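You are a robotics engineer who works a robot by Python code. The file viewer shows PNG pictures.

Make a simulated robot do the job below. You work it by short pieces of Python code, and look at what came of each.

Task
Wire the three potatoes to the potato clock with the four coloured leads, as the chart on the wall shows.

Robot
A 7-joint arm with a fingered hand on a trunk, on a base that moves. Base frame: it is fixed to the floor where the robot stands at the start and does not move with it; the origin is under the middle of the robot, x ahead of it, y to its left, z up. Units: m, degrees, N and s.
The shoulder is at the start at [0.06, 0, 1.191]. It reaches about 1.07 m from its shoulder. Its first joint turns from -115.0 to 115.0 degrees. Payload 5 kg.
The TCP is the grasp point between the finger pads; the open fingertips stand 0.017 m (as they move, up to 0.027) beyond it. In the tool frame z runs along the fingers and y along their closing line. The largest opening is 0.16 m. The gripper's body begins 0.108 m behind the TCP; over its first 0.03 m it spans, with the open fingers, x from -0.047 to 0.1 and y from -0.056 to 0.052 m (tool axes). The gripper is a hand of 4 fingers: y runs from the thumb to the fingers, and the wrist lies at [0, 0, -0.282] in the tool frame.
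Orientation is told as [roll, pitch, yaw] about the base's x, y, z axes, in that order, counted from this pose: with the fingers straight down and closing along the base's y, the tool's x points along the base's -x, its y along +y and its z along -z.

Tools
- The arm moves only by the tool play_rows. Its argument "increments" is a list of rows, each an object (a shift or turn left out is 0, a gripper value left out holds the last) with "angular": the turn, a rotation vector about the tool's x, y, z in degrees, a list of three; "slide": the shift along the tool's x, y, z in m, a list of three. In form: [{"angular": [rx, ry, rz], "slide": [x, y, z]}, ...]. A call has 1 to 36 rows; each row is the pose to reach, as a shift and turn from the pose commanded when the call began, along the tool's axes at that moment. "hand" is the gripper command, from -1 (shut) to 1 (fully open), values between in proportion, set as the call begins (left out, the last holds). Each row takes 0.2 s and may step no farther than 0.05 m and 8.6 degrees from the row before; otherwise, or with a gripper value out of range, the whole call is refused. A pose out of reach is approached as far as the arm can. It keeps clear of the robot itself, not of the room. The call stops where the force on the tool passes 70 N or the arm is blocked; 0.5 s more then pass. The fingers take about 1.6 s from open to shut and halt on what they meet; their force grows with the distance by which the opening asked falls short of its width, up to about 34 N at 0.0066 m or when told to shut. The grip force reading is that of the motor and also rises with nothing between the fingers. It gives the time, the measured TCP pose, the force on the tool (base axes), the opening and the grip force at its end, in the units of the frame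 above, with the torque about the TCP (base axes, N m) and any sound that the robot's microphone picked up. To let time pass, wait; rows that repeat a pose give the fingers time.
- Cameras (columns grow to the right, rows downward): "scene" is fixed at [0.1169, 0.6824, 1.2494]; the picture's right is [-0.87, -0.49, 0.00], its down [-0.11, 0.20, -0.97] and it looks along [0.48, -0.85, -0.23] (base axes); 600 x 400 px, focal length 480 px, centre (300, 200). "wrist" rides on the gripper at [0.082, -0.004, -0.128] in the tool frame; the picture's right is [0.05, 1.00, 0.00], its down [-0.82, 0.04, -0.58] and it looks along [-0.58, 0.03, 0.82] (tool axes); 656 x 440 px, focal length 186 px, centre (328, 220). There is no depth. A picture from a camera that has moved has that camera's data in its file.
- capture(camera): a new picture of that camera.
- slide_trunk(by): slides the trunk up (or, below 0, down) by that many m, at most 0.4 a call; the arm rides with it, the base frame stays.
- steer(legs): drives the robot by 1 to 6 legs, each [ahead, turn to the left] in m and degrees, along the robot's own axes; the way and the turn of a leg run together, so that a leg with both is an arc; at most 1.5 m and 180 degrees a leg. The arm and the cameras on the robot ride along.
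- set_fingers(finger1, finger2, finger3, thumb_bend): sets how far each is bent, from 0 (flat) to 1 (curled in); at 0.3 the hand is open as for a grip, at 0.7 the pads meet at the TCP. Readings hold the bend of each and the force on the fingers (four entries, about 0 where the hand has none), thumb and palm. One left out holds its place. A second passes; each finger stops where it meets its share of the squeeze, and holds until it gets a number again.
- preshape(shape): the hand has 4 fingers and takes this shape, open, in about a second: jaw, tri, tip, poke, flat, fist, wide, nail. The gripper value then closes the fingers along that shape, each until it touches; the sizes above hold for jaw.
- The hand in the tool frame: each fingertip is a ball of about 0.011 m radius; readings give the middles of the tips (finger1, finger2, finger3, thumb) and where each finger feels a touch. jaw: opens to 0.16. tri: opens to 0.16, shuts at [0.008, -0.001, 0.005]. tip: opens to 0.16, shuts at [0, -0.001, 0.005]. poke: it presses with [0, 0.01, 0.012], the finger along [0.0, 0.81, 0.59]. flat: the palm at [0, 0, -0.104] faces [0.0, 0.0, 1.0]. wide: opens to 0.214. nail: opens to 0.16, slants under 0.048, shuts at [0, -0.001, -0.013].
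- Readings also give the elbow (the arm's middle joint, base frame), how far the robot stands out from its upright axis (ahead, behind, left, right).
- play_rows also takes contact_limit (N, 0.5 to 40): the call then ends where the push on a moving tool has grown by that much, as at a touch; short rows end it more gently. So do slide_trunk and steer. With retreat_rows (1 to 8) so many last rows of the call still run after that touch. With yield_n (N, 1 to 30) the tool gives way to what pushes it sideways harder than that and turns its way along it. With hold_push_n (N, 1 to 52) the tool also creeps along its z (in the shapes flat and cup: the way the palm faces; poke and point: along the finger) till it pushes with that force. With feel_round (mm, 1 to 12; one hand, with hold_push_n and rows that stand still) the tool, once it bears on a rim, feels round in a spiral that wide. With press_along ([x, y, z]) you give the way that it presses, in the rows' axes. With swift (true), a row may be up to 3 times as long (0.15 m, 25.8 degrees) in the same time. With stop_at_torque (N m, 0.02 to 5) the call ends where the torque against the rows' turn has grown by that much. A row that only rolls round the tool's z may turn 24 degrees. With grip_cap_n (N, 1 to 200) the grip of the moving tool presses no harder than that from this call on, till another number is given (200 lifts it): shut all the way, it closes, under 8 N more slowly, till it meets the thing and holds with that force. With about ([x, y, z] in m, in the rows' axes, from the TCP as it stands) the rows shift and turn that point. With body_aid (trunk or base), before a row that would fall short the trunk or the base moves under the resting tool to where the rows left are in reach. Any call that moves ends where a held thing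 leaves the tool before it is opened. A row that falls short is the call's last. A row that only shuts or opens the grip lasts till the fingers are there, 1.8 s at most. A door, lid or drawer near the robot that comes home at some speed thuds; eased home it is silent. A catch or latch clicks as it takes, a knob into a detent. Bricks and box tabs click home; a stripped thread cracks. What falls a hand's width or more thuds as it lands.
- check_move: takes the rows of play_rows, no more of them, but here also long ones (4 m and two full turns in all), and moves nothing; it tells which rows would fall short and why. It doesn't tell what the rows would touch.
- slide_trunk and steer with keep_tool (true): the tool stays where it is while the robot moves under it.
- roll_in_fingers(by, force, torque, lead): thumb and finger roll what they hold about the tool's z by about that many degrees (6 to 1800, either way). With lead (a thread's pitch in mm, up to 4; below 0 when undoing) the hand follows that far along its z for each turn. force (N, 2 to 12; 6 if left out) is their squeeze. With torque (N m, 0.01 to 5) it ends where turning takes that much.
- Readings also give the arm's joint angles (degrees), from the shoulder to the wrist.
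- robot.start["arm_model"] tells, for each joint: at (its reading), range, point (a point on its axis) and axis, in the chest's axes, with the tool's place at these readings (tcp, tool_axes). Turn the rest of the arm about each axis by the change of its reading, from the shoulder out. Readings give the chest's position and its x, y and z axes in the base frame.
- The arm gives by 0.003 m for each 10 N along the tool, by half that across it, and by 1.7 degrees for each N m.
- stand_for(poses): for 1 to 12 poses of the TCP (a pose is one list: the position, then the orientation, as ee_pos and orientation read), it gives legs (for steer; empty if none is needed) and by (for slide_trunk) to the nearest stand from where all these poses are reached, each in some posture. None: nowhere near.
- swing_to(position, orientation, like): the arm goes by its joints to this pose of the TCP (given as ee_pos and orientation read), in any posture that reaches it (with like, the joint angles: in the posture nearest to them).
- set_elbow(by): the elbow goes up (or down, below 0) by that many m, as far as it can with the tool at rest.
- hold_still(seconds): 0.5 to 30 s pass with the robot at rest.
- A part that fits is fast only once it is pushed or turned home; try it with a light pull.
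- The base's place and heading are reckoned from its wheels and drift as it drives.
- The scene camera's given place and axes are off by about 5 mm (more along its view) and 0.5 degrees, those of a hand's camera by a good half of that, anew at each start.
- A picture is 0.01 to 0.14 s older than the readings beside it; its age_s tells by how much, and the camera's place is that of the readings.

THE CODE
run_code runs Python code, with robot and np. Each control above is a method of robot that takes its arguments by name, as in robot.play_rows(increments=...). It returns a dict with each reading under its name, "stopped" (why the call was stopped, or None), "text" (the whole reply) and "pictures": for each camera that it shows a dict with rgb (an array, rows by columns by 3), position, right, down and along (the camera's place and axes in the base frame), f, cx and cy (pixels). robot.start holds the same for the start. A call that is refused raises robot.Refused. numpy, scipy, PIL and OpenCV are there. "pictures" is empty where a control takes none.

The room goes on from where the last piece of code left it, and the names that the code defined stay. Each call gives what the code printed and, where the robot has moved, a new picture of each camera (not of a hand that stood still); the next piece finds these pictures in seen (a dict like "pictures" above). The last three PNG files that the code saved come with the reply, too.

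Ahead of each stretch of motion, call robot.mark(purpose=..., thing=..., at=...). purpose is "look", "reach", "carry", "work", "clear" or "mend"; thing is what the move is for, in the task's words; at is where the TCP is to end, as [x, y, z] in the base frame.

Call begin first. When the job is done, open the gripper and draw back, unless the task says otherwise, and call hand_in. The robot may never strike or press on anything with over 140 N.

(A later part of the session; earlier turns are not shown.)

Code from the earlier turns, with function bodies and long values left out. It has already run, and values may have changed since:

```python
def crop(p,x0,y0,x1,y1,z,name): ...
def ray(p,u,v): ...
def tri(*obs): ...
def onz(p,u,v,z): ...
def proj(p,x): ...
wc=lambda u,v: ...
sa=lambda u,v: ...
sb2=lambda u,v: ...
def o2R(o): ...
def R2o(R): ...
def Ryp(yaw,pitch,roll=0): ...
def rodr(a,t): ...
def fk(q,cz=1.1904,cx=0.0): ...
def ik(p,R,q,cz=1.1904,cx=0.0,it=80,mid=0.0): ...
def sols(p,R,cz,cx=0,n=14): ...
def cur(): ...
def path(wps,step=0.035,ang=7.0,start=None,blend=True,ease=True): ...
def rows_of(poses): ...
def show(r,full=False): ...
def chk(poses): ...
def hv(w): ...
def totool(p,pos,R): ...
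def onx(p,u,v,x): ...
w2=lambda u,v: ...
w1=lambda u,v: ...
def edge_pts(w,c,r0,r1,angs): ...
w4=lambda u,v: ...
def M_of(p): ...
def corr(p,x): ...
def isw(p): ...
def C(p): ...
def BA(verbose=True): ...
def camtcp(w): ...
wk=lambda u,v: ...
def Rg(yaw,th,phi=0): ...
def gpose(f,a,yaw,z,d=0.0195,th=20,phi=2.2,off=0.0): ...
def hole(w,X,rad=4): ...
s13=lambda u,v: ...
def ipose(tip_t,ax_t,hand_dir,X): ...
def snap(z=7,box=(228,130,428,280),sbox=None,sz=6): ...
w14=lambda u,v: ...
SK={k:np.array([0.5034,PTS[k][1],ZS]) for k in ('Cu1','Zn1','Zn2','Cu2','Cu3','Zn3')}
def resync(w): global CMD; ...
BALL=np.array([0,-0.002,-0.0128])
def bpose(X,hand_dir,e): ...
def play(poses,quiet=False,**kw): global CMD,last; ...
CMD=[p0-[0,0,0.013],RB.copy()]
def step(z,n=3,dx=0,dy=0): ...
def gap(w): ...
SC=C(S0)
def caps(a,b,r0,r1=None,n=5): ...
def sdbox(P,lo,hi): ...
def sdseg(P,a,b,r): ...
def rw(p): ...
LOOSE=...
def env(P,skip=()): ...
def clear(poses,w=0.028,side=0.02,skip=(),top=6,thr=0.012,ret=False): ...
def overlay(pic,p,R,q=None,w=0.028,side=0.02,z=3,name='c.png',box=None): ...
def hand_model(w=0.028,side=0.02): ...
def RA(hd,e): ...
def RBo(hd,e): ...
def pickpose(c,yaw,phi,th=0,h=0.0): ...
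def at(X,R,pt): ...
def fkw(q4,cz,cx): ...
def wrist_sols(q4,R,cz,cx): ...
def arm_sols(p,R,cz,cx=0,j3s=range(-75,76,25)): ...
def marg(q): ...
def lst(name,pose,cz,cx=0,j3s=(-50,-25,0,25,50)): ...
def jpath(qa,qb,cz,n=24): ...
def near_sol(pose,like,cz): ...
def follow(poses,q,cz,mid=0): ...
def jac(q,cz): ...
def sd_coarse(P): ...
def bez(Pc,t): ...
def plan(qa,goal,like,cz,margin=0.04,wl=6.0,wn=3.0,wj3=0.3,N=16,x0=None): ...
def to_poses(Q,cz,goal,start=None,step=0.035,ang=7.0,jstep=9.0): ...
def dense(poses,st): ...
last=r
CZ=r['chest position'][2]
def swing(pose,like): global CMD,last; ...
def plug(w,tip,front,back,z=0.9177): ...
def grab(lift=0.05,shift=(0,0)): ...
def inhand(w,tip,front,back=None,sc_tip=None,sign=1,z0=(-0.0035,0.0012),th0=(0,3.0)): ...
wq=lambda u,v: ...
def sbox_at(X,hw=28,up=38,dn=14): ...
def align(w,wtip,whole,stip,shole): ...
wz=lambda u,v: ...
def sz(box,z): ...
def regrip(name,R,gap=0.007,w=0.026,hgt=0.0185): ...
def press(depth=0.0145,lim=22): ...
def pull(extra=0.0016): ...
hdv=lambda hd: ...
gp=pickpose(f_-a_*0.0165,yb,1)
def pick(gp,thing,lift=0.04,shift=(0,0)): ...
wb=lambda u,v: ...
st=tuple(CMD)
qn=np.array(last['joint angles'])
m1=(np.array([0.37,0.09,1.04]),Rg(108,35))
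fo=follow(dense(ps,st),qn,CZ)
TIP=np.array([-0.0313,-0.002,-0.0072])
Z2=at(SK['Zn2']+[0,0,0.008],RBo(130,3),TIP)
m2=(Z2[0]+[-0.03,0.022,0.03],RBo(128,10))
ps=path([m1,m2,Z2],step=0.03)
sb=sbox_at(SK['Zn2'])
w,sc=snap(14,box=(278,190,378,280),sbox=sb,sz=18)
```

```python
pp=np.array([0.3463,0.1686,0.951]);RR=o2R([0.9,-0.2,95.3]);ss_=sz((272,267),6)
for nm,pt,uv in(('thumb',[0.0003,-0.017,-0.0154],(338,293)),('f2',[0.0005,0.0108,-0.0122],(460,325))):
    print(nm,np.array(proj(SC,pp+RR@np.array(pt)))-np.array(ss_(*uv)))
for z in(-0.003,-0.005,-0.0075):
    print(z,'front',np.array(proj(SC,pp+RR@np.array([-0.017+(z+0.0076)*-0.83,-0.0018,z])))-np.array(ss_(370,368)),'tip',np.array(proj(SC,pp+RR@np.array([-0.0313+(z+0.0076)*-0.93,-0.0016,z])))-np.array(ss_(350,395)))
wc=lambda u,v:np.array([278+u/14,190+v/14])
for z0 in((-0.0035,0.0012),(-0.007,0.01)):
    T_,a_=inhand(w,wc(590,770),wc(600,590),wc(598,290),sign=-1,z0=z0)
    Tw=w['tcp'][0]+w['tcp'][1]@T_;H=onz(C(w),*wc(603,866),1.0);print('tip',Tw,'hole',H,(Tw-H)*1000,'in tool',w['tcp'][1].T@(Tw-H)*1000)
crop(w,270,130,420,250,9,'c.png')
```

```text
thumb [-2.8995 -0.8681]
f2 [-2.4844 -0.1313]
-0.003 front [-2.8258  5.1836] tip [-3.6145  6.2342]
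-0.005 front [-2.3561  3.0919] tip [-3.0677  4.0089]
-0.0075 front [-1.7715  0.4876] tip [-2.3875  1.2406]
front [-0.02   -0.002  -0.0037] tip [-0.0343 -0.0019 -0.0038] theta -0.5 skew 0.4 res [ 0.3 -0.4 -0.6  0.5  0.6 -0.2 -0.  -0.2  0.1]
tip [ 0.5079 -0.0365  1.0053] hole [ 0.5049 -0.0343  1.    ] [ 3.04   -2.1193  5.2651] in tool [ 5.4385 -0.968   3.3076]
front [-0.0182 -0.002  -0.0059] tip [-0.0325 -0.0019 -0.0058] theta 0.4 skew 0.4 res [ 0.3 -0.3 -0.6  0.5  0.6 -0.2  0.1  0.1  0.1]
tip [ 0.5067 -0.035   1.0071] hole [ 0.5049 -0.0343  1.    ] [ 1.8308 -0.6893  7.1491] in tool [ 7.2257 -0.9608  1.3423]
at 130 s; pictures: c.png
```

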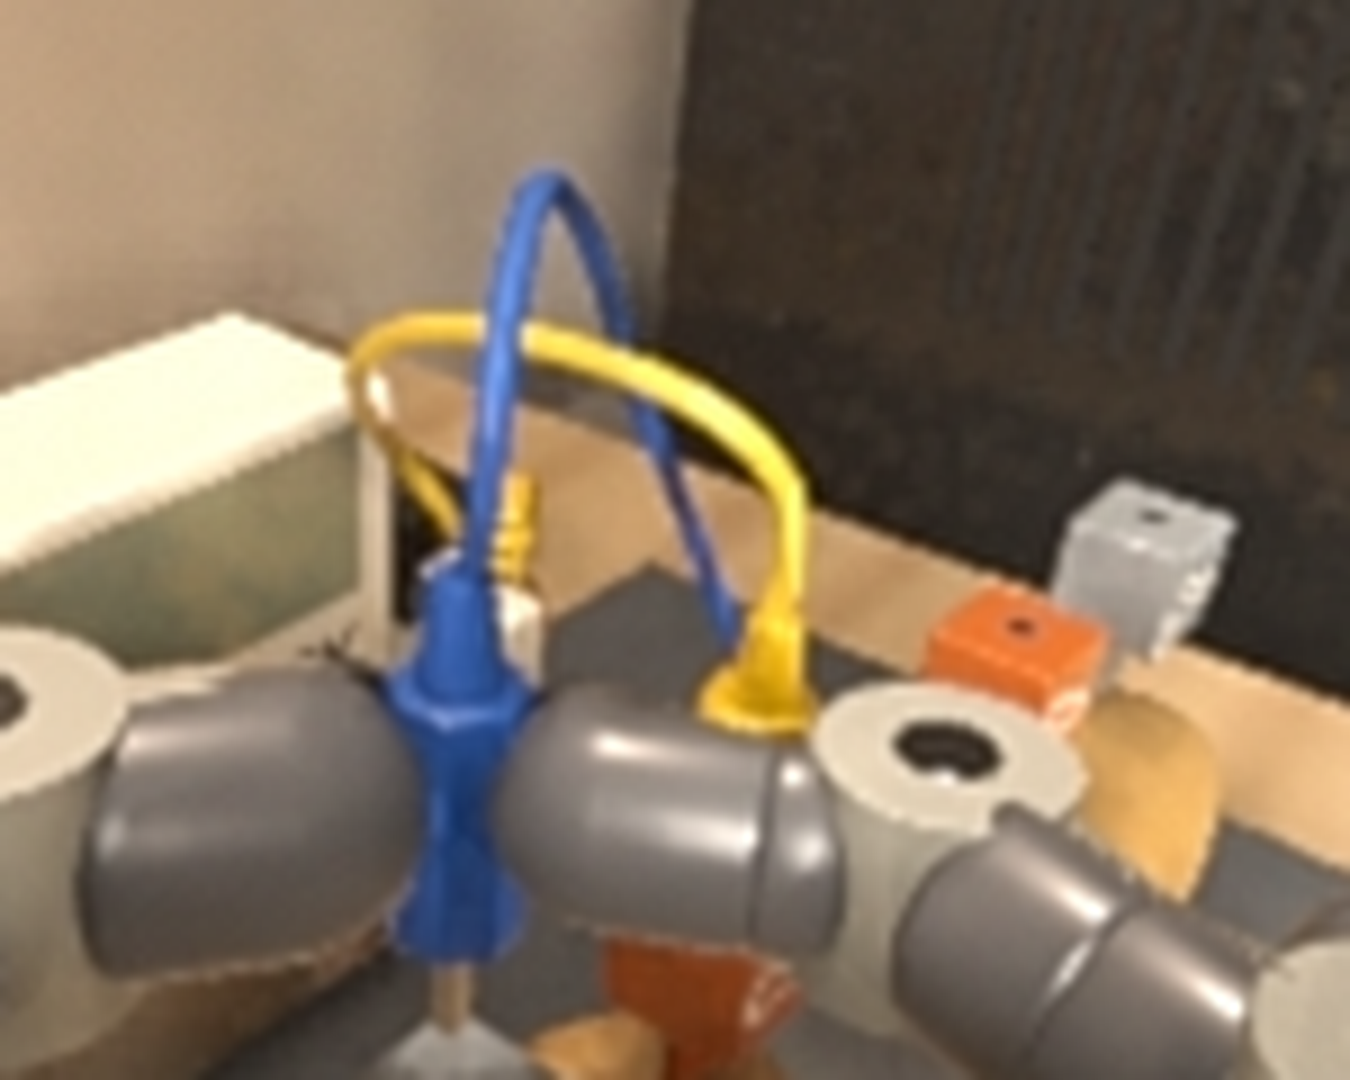

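```python
p,R=CMD[0].copy(),CMD[1].copy()
p1=p+R[:,1]*0.001-R[:,2]*0.0002;p1[2]=p[2]
robot.mark(purpose='work',thing='blue lead plug into Zn2',at=[float(v) for v in p1-[0,0,0.015]])
r=play(path([(p1-[0,0,0.003],R),(p1-[0,0,0.0145],R)],step=0.003,ease=False,blend=False),contact_limit=4.5)
w,sc=snap(14,box=(278,190,378,280),sbox=sb,sz=4)
```

```text
stopped: None
clock 130.9; ee_pos [0.5058, -0.0435, 1.0242]; orientation [-0.4, 87.0, 129.6]; wrist_force [1.1, 1.0, 3.3]; moment [0.07, -0.01, 0.01]; gripper_width 0.0048; grasp_force 20.3; bend [0.27, 0.74, 0.27, 0.87]; finger forces [0.1, 14.9, 0.0, 0.0, 16.8, 0.1]; fingertips [[0.03, 0.0953, 0.0053], [0.0005, 0.0108, -0.0122], [-0.03, 0.0954, 0.004], [0.0003, -0.017, -0.0154]]; joint angles [-48.0, 77.0, -11.9, 120.2, -115.1, 88.8, -99.6]
   touch [None, [0.0008, 0.004, -0.0104], None, [-0.0002, -0.0081, -0.0104]]
   joints allow a turn about the tool's z of [300.0, -70.0]
wrist box (278, 190, 378, 280) 14 scene box (278, 195, 334, 247) 4 camtcp [ 0.5072 -0.0436  1.0254] cmd [ 0.5066 -0.044   1.0244]
at 131 s; pictures: scene, wrist, a.png, b.png
```

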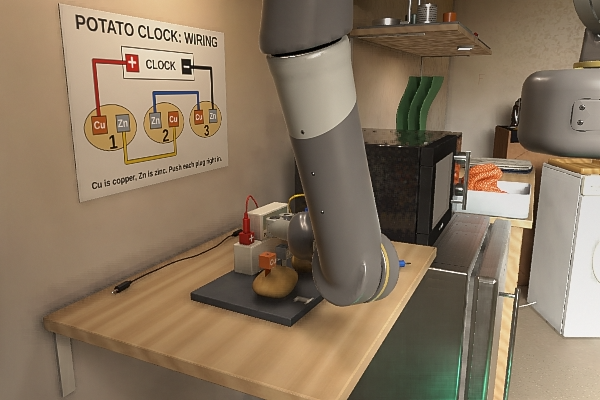

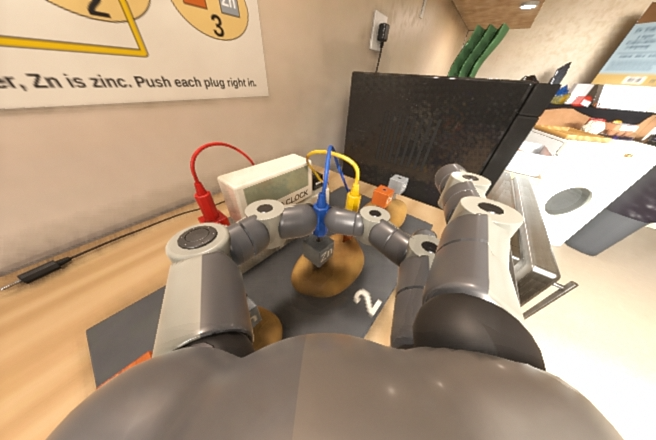

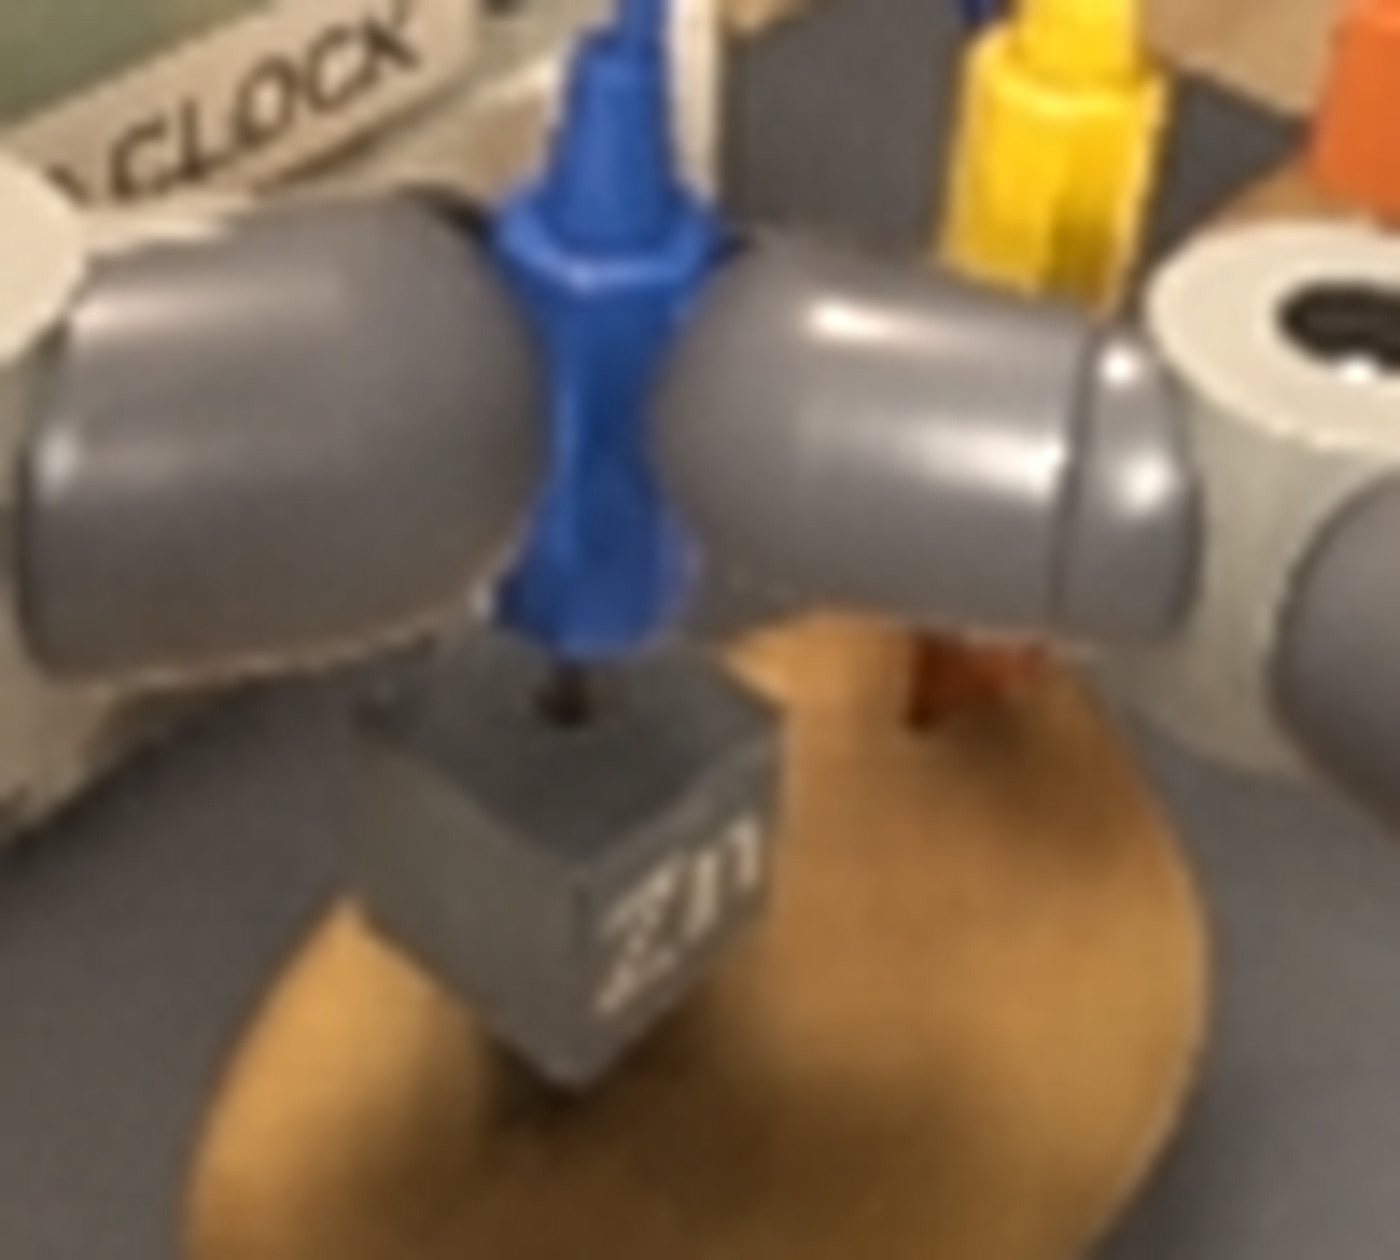

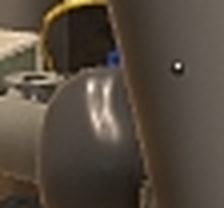

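```python
p,R=CMD[0].copy(),CMD[1].copy()
p1=p+[0.0005,0.0004,0]
r=play([(p1,R)]+path([(p1-[0,0,0.006],R)],step=0.002,ease=False,start=(p1,R)),contact_limit=12,hand=-1,grip_cap_n=200)
w,sc=snap(14,box=(278,190,378,280),sbox=sb,sz=4)
```

```text
stopped: None
clock 132.0; ee_pos [0.5071, -0.0442, 1.021]; orientation [-1.4, 87.0, 128.7]; wrist_force [-0.6, 1.9, 7.3]; moment [0.08, -0.01, -0.02]; gripper_width 0.0029; grasp_force 33.5; bend [0.27, 0.75, 0.27, 0.87]; finger forces [0.1, 28.3, 0.1, 0.1, 27.9, 0.1]; fingertips [[0.0302, 0.094, 0.0038], [-0.0002, 0.0098, -0.0117], [-0.03, 0.0954, 0.004], [0.0, -0.016, -0.0146]]; joint angles [-48.0, 77.6, -11.9, 119.6, -115.0, 88.7, -99.6]
   touch [None, [-0.0006, 0.0039, -0.0089], None, [0.0003, -0.0078, -0.0101]]
   joints allow a turn about the tool's z of [300.0, -70.0]
wrist box (278, 190, 378, 280) 14 scene box (278, 195, 334, 247) 4 camtcp [ 0.5088 -0.0428  1.0222] cmd [ 0.5071 -0.0436  1.0184]
at 132 s; pictures: scene, wrist, a.png, b.png
```

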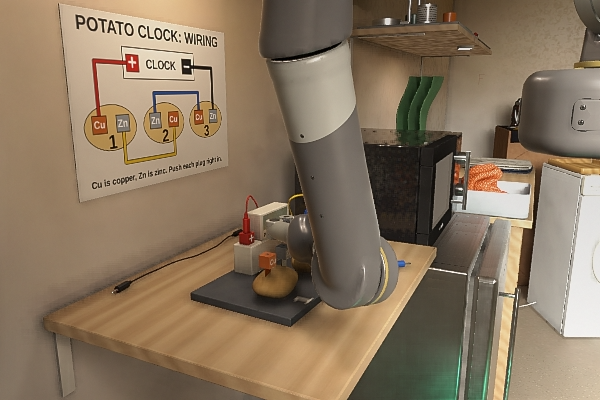

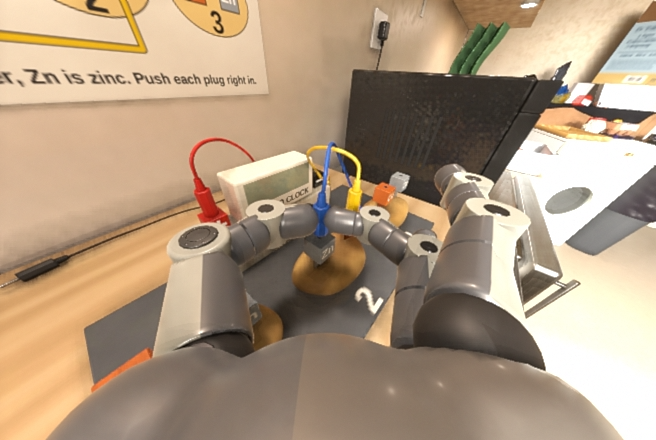

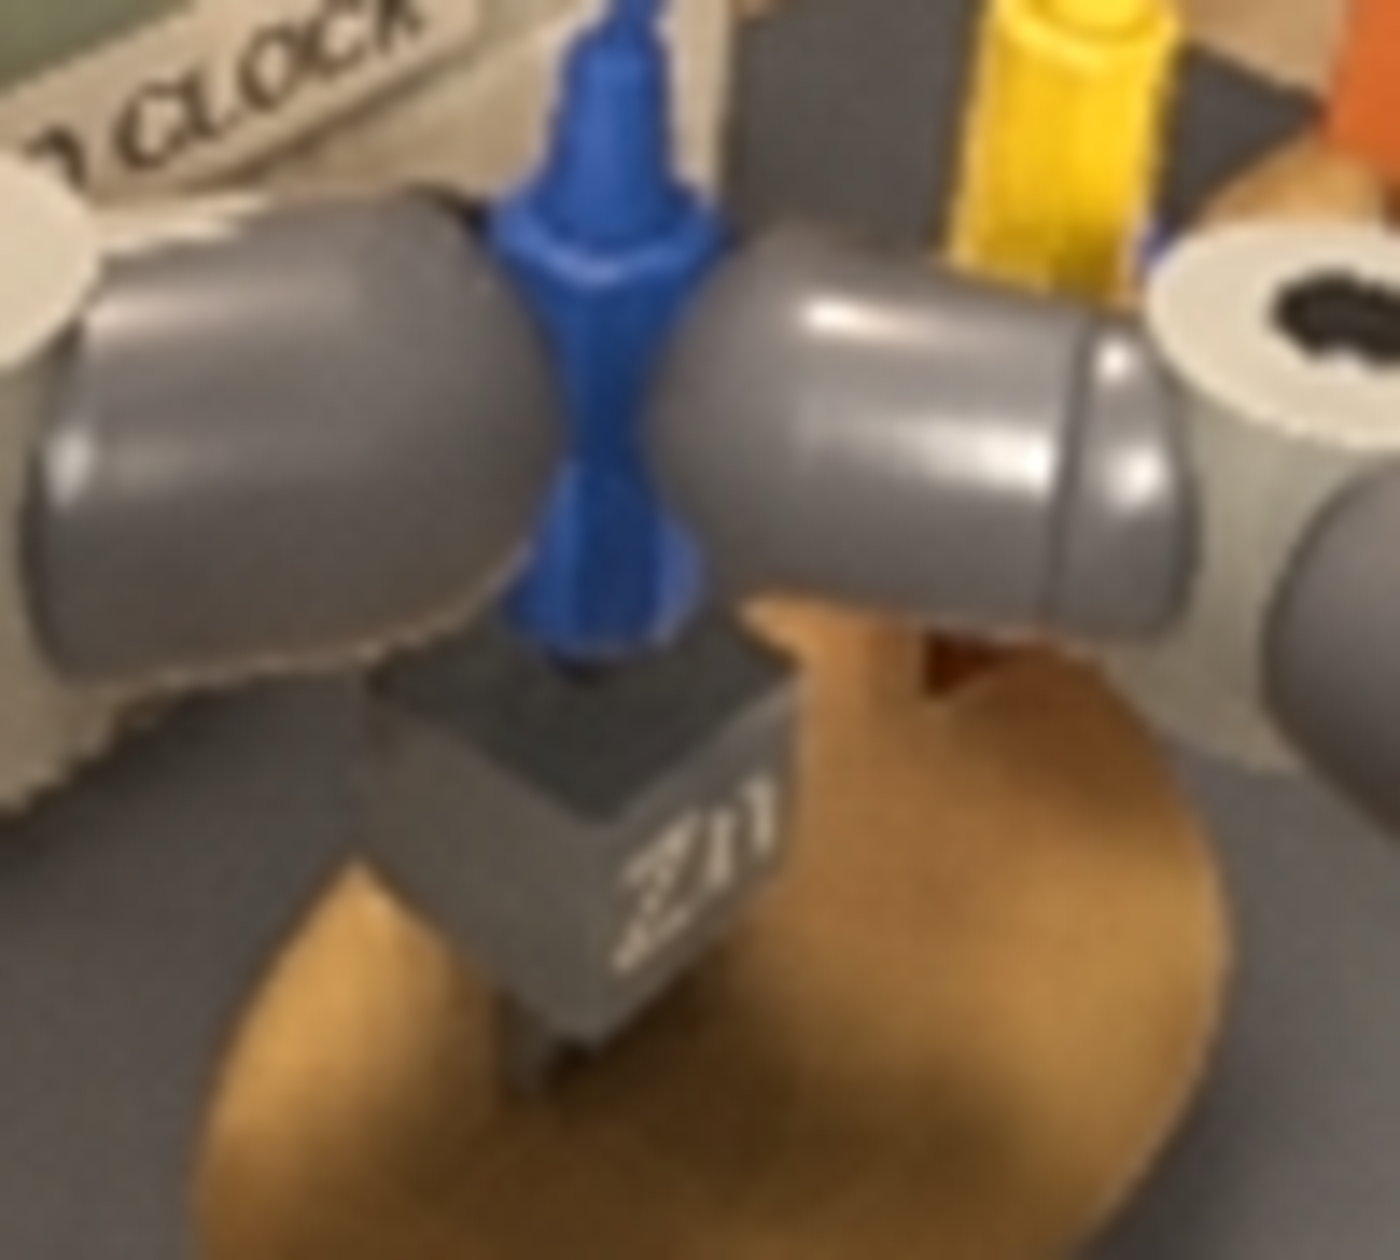

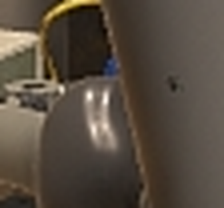

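```python
Rn=RBo(130,18)
clear(at(SK['Zn2']+[0,0,0.0185-0.002],Rn,BALL),w=0.012,thr=0.02)
clear(at(SK['Zn2']+[0,0,0.0185+0.0055],Rn,BALL),w=0.026,thr=0.02)
BALL=np.array([0,-0.0025,-0.0128])
pB,RB=at(SK['Zn2']+[0,0,0.0055+0.0185],Rn,BALL)
robot.mark(purpose='reach',thing='blue lead plug in Zn2',at=[float(v) for v in pB])
CMD[0]=CMD[0].copy()
def regrip(name,R,gap=0.007,w=0.026,hgt=0.0185,off=(0,0,0)):
    pB,RB=at(SK[name]+off+[0,0,gap+hgt],R,BALL);up=[0,0,max(0.0005,last['wrist_force'][2]/2750)]
    r=play([(CMD[0]+up,CMD[1])]*2+path([(pB,RB)],step=0.005,ang=4,start=(CMD[0]+up,CMD[1])),hand=hv(w))
    return pB,RB
pB,RB=regrip('Zn2',Rn,gap=0.0055)
w,sc=snap(10,box=(258,160,398,270),sbox=sb,sz=4)
```

```text
thumbtip/cZn2 5mm@0  f2tip/cZn2 6mm@0  thumb/cZn1 10mm@0  thumb/cZn2 17mm@0  f2tip/cCu2 19mm@0
thumbtip/cZn2 14mm@0  f2tip/cZn2 15mm@0  thumb/cZn1 18mm@0  f2tip/pCu2 19mm@0
stopped: None
clock 133.7; ee_pos [0.509, -0.0463, 1.02]; orientation [0.2, 72.0, 130.3]; wrist_force [0.1, 0.2, -0.1]; moment [0.01, 0.0, 0.0]; gripper_width 0.0268; grasp_force 0.1; bend [0.01, 0.69, 0.01, 0.54]; finger forces [0.1, 0.0, 0.1, 0.0, 0.0, 0.0]; fingertips [[0.0299, 0.1245, -0.0137], [-0.0005, 0.0225, -0.0112], [-0.0294, 0.125, -0.0148], [-0.0002, -0.0259, -0.0141]]; joint angles [-41.6, 65.7, -9.9, 127.9, -120.6, 75.9, -96.3]
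   joints allow a turn about the tool's z of [300.0, -80.0]
wrist box (258, 160, 398, 270) 10 scene box (278, 195, 334, 247) 4 camtcp [ 0.5104 -0.0463  1.02  ] cmd [ 0.5093 -0.0464  1.02  ]
at 134 s; pictures: scene, wrist, a.png, b.png
```

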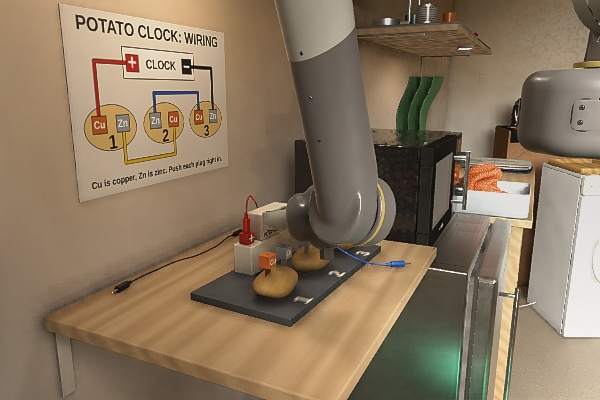

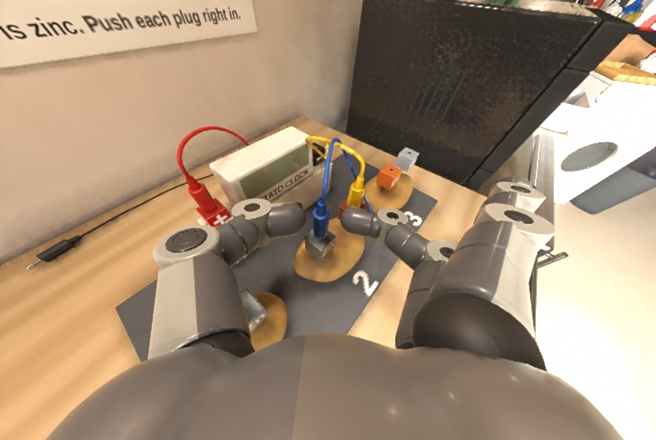

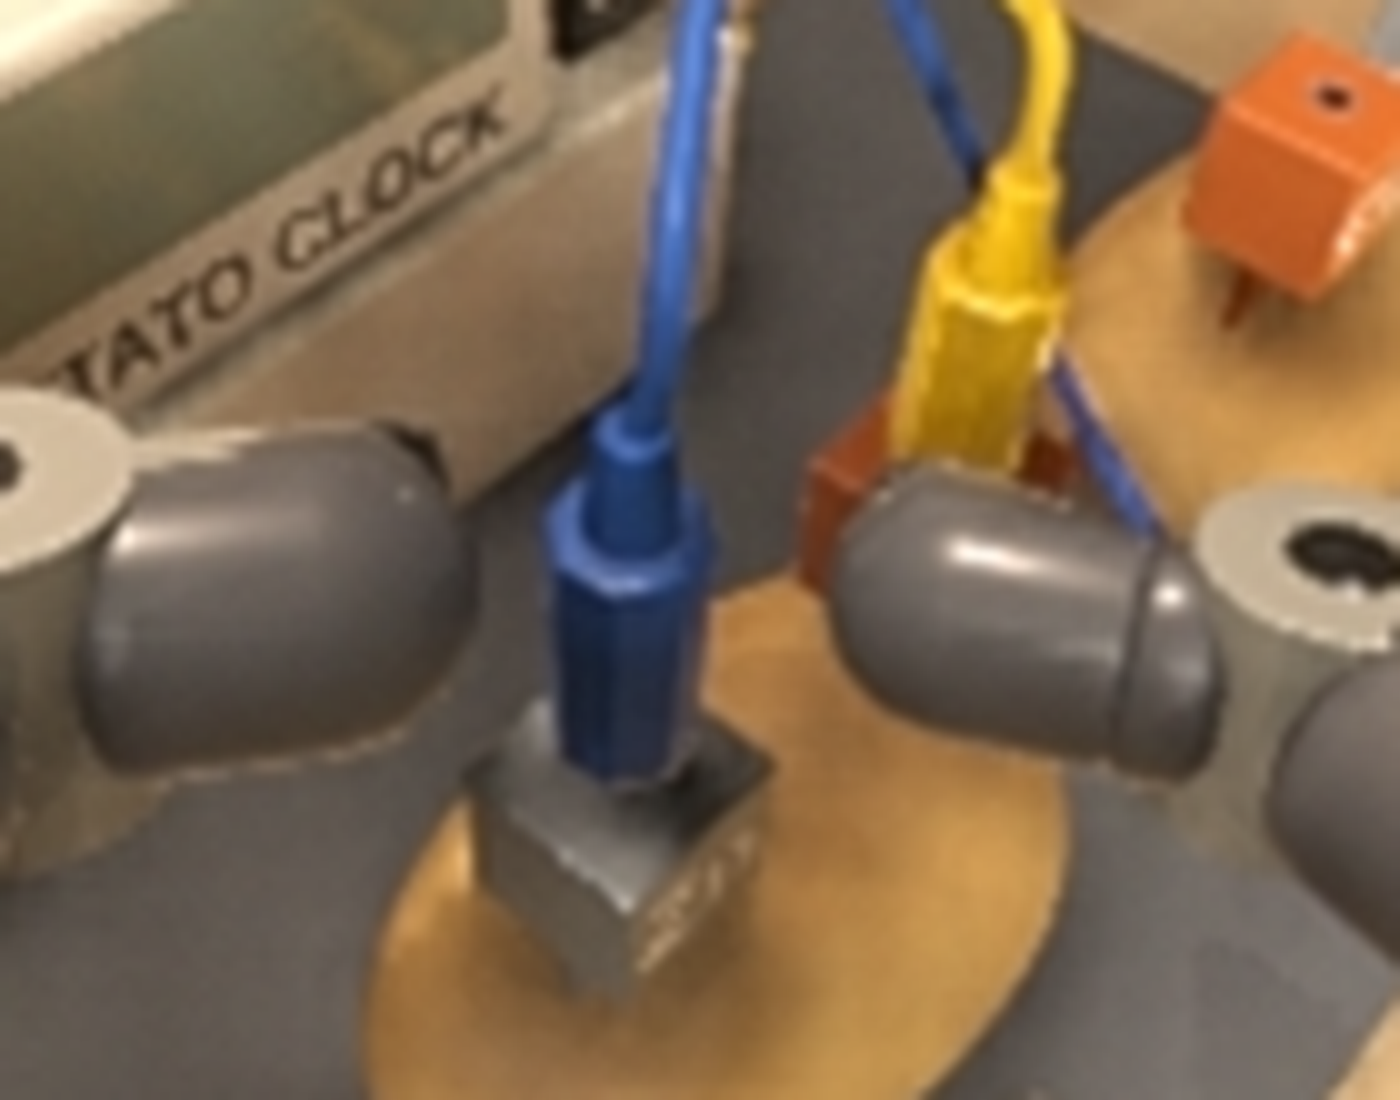

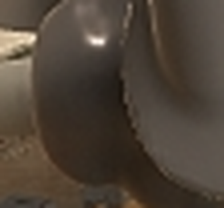

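```python
wr=lambda u,v:np.array([258+u/10,160+v/10])
H=onz(C(w),*wr(619,773),1.0);print(H,w['tcp'][1].T@(H+[0,0,0.024]-w['tcp'][0]))
B=onz(C(w),*wr(630,528),1.0+0.0055+0.026);print(B,w['tcp'][1].T@(B-[0,0,0.0075]-w['tcp'][0]))
```

```text
[ 0.5036 -0.0345  1.    ] [-0.0003 -0.0024 -0.014 ]
[ 0.5043 -0.0356  1.0315] [ 0.0001 -0.0022 -0.0127]
at 134 s; pictures: none, as the robot has not moved
```

```python
def press2(depth,lim=28,step=0.0025):
    p,R=CMD[0].copy(),CMD[1].copy();ps=path([(p-[0,0,depth],R)],step=step,ease=False)
    r=play(ps+[ps[-1]],contact_limit=lim,quiet=True)
    print('press',r['stopped'],r['wrist_force'],r.get('heard'),r['ee_pos'],r['gripper_width'],r.get('touch'));return r
def close(off=(0,0,0)):
    r=play([(CMD[0]+off,CMD[1])],hand=-1,grip_cap_n=200,quiet=True)
    print('close',r['stopped'],r['wrist_force'],r['gripper_width'],r['finger forces'],r.get('touch'));return r
robot.mark(purpose='work',thing='blue lead plug into Zn2',at=[float(v) for v in CMD[0]-[0,0,0.0055]])
r=close()
if r['gripper_width']>0.005:
    r=press2(0.013)
    if r.get('heard') and 'snap' in str(r.get('heard')): r=pull(0.0015)
w,sc=snap(10,box=(258,160,398,270),sbox=sb,sz=4)
```

```text
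close None [1.7, 0.0, 0.3] 0.007 [0.0, 28.9, 0.1, 0.1, 29.5, 0.0] [None, [0.0, 0.0049, -0.0133], None, [-0.0001, -0.0078, -0.0149]]
press None [5.3, 1.6, 20.8] snap [0.5106, -0.0454, 1.0128] 0.0069 [None, [0.0006, 0.0049, -0.0134], None, [0.0, -0.0075, -0.0143]]
pull None [1.48, 0.71, -0.2] [1.2, 1.1, -0.5] None [0.5083, -0.0466, 1.0146]
wrist box (258, 160, 398, 270) 10 scene box (278, 195, 334, 247) 4 camtcp [ 0.5092 -0.0468  1.0143] cmd [ 0.5093 -0.0464  1.0161]
at 138 s; pictures: scene, wrist, a.png, b.png
```

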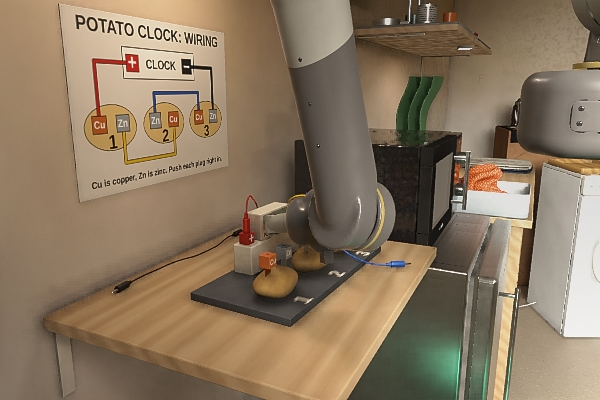

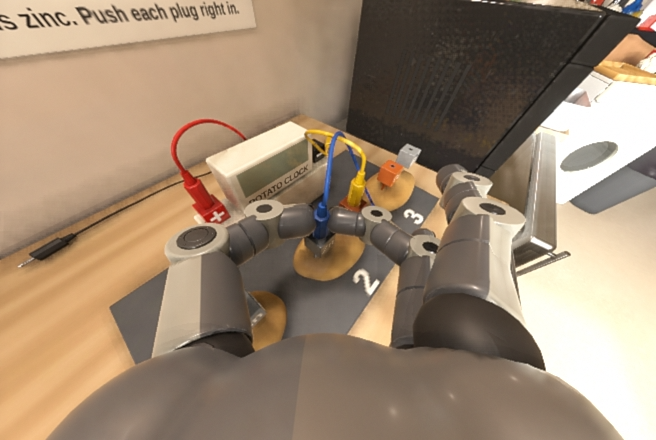

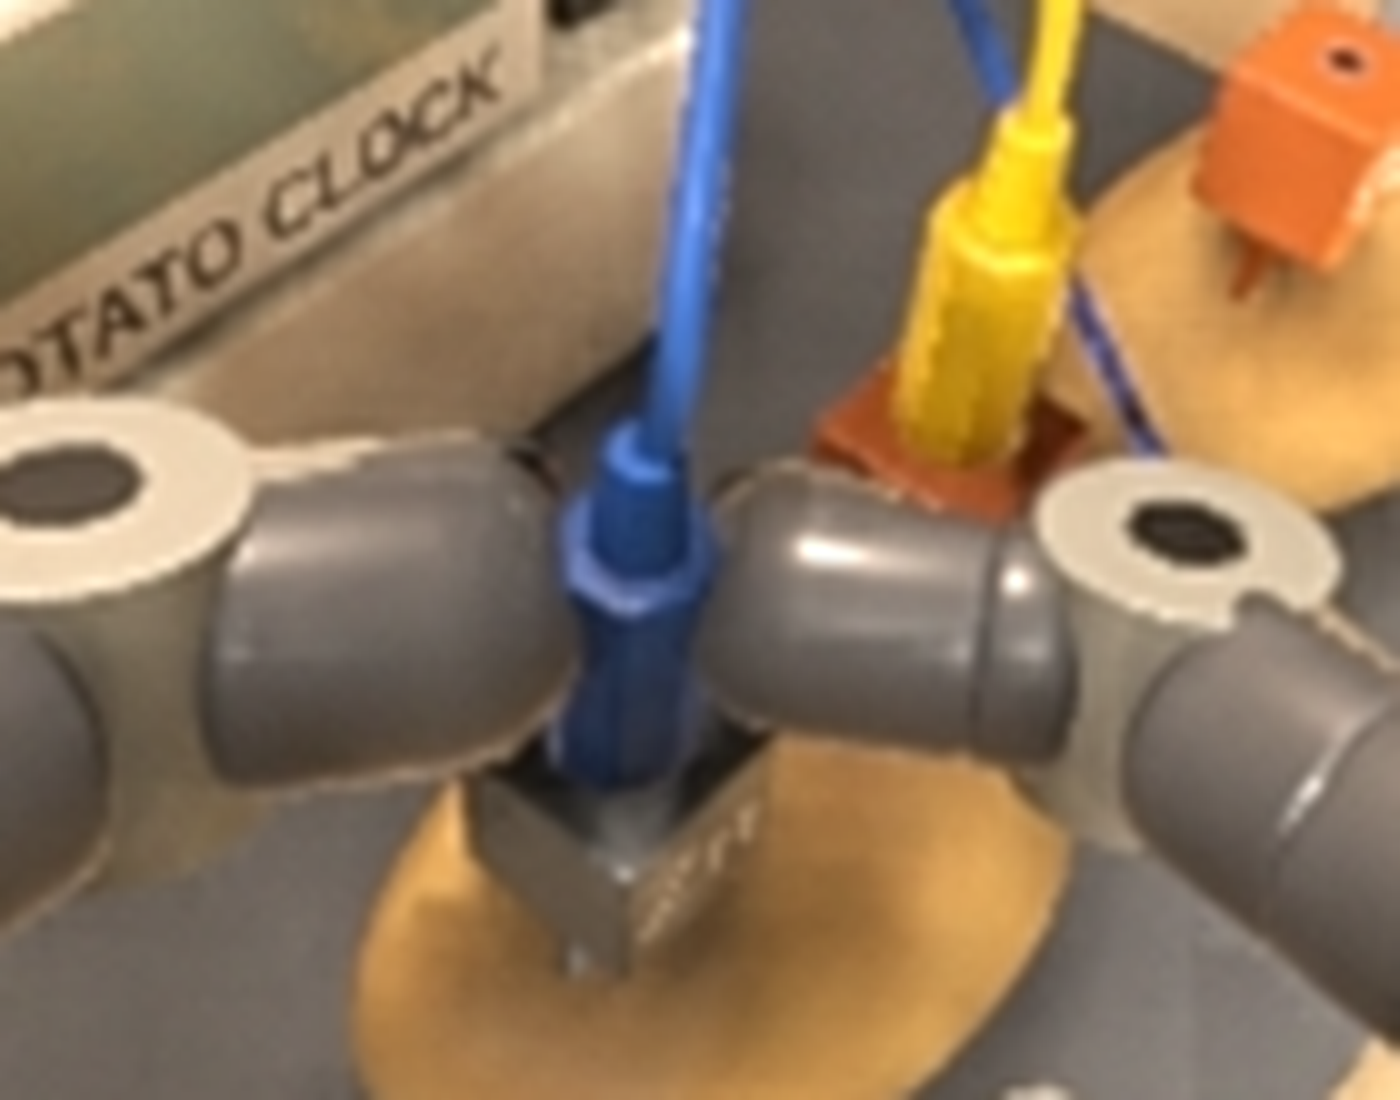

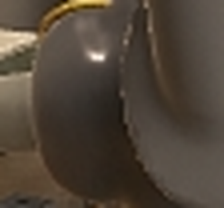

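```python
r=pull(0.002)
w,sc=snap(10,box=(258,160,398,270),sbox=sb,sz=4)
```

```text
pull None [0.69, 0.67, -1.1] [0.5, 2.1, -0.4] None [0.5093, -0.0471, 1.0175]
wrist box (258, 160, 398, 270) 10 scene box (278, 195, 334, 247) 4 camtcp [ 0.5109 -0.0463  1.0169] cmd [ 0.5093 -0.0464  1.0179]
at 139 s; pictures: scene, wrist, a.png, b.png
```

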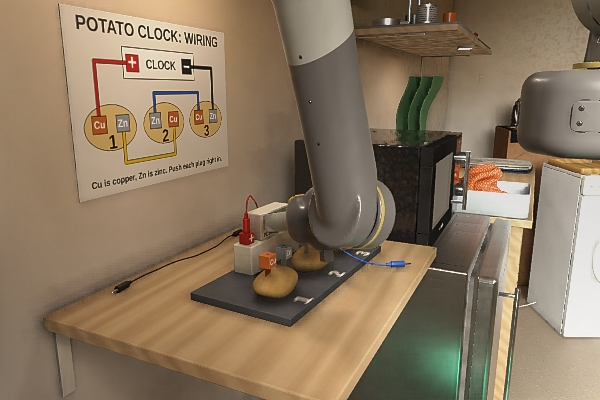

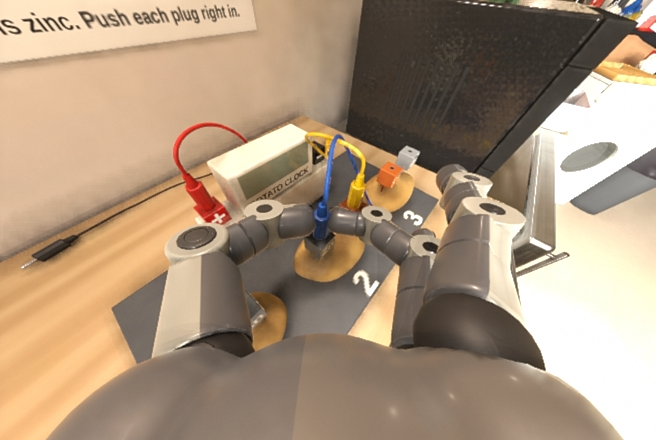

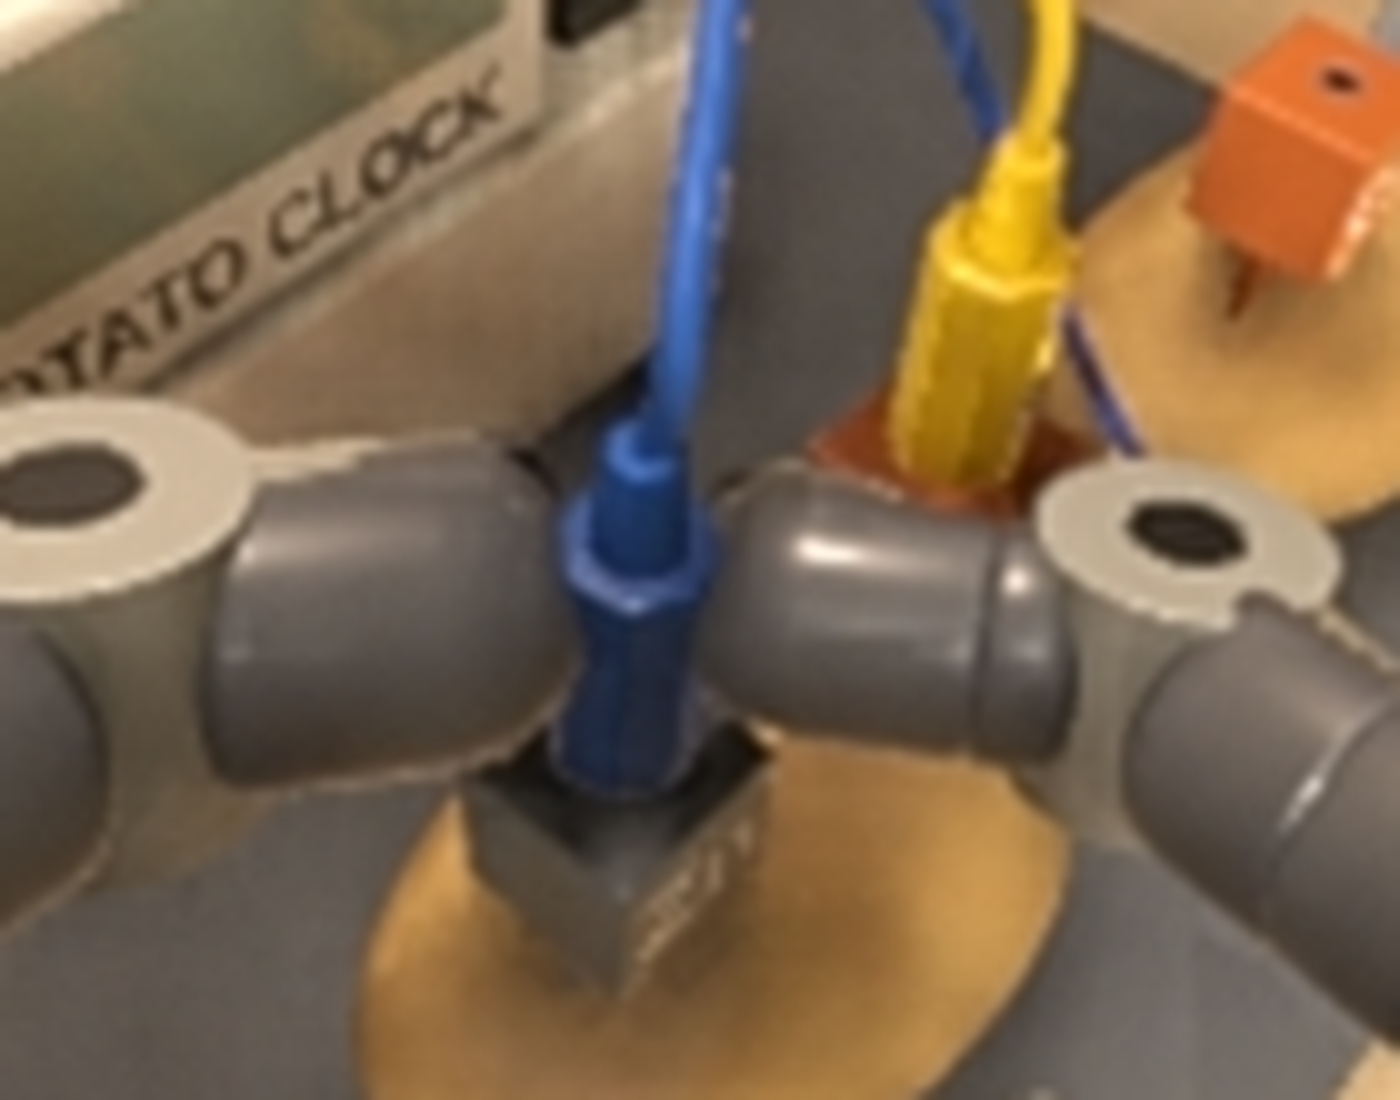

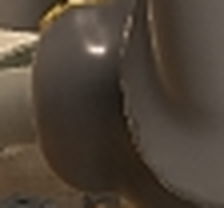

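```python
def reseat(up,lat=None):
    p,R=CMD[0].copy(),CMD[1].copy();F=np.array(last.get('mean force') or last['wrist_force'])
    d=np.array([F[0],F[1],0])/3500 if lat is None else np.array(lat)
    r=play(path([(p+d+[0,0,up],R)],step=0.004,ease=False),contact_limit=4,quiet=True)
    print('lift',r['stopped'],r['wrist_force'],r.get('heard'),r['ee_pos']);return r
z_seat=1.0143
robot.mark(purpose='work',thing='blue lead plug into Zn2',at=[float(CMD[0][0]),float(CMD[0][1]),z_seat])
r=reseat(0.0155)
w,sc=snap(10,box=(258,160,398,270),sbox=sb,sz=4);crop(w,258,160,398,270,10,'c.png')
if not r['stopped']:
    r=press2(CMD[0][2]-1.007,step=0.003)
    if 'snap' in str(r.get('heard')): r=pull(0.003)
w,sc=snap(10,box=(258,160,398,270),sbox=sb,sz=4)
```

```text
lift None [0.4, 0.5, -0.8] pop [0.5097, -0.0461, 1.0342]
wrist box (258, 160, 398, 270) 10 scene box (278, 195, 334, 247) 4 camtcp [ 0.509  -0.0451  1.0343] cmd [ 0.5095 -0.0462  1.0334]
press None [1.8, 2.6, 19.5] snap [0.5092, -0.0453, 1.013] 0.007 [None, [-0.0005, 0.0048, -0.013], None, [0.0008, -0.0081, -0.0153]]
pull None [-0.38, 0.01, -7.09] [-0.8, 1.0, -7.6] None [0.5091, -0.0455, 1.0158]
wrist box (258, 160, 398, 270) 10 scene box (278, 195, 334, 247) 4 camtcp [ 0.5116 -0.0462  1.0165] cmd [ 0.5095 -0.0462  1.0171]
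at 144 s; pictures: scene, wrist, c.png, a.png, b.png
```

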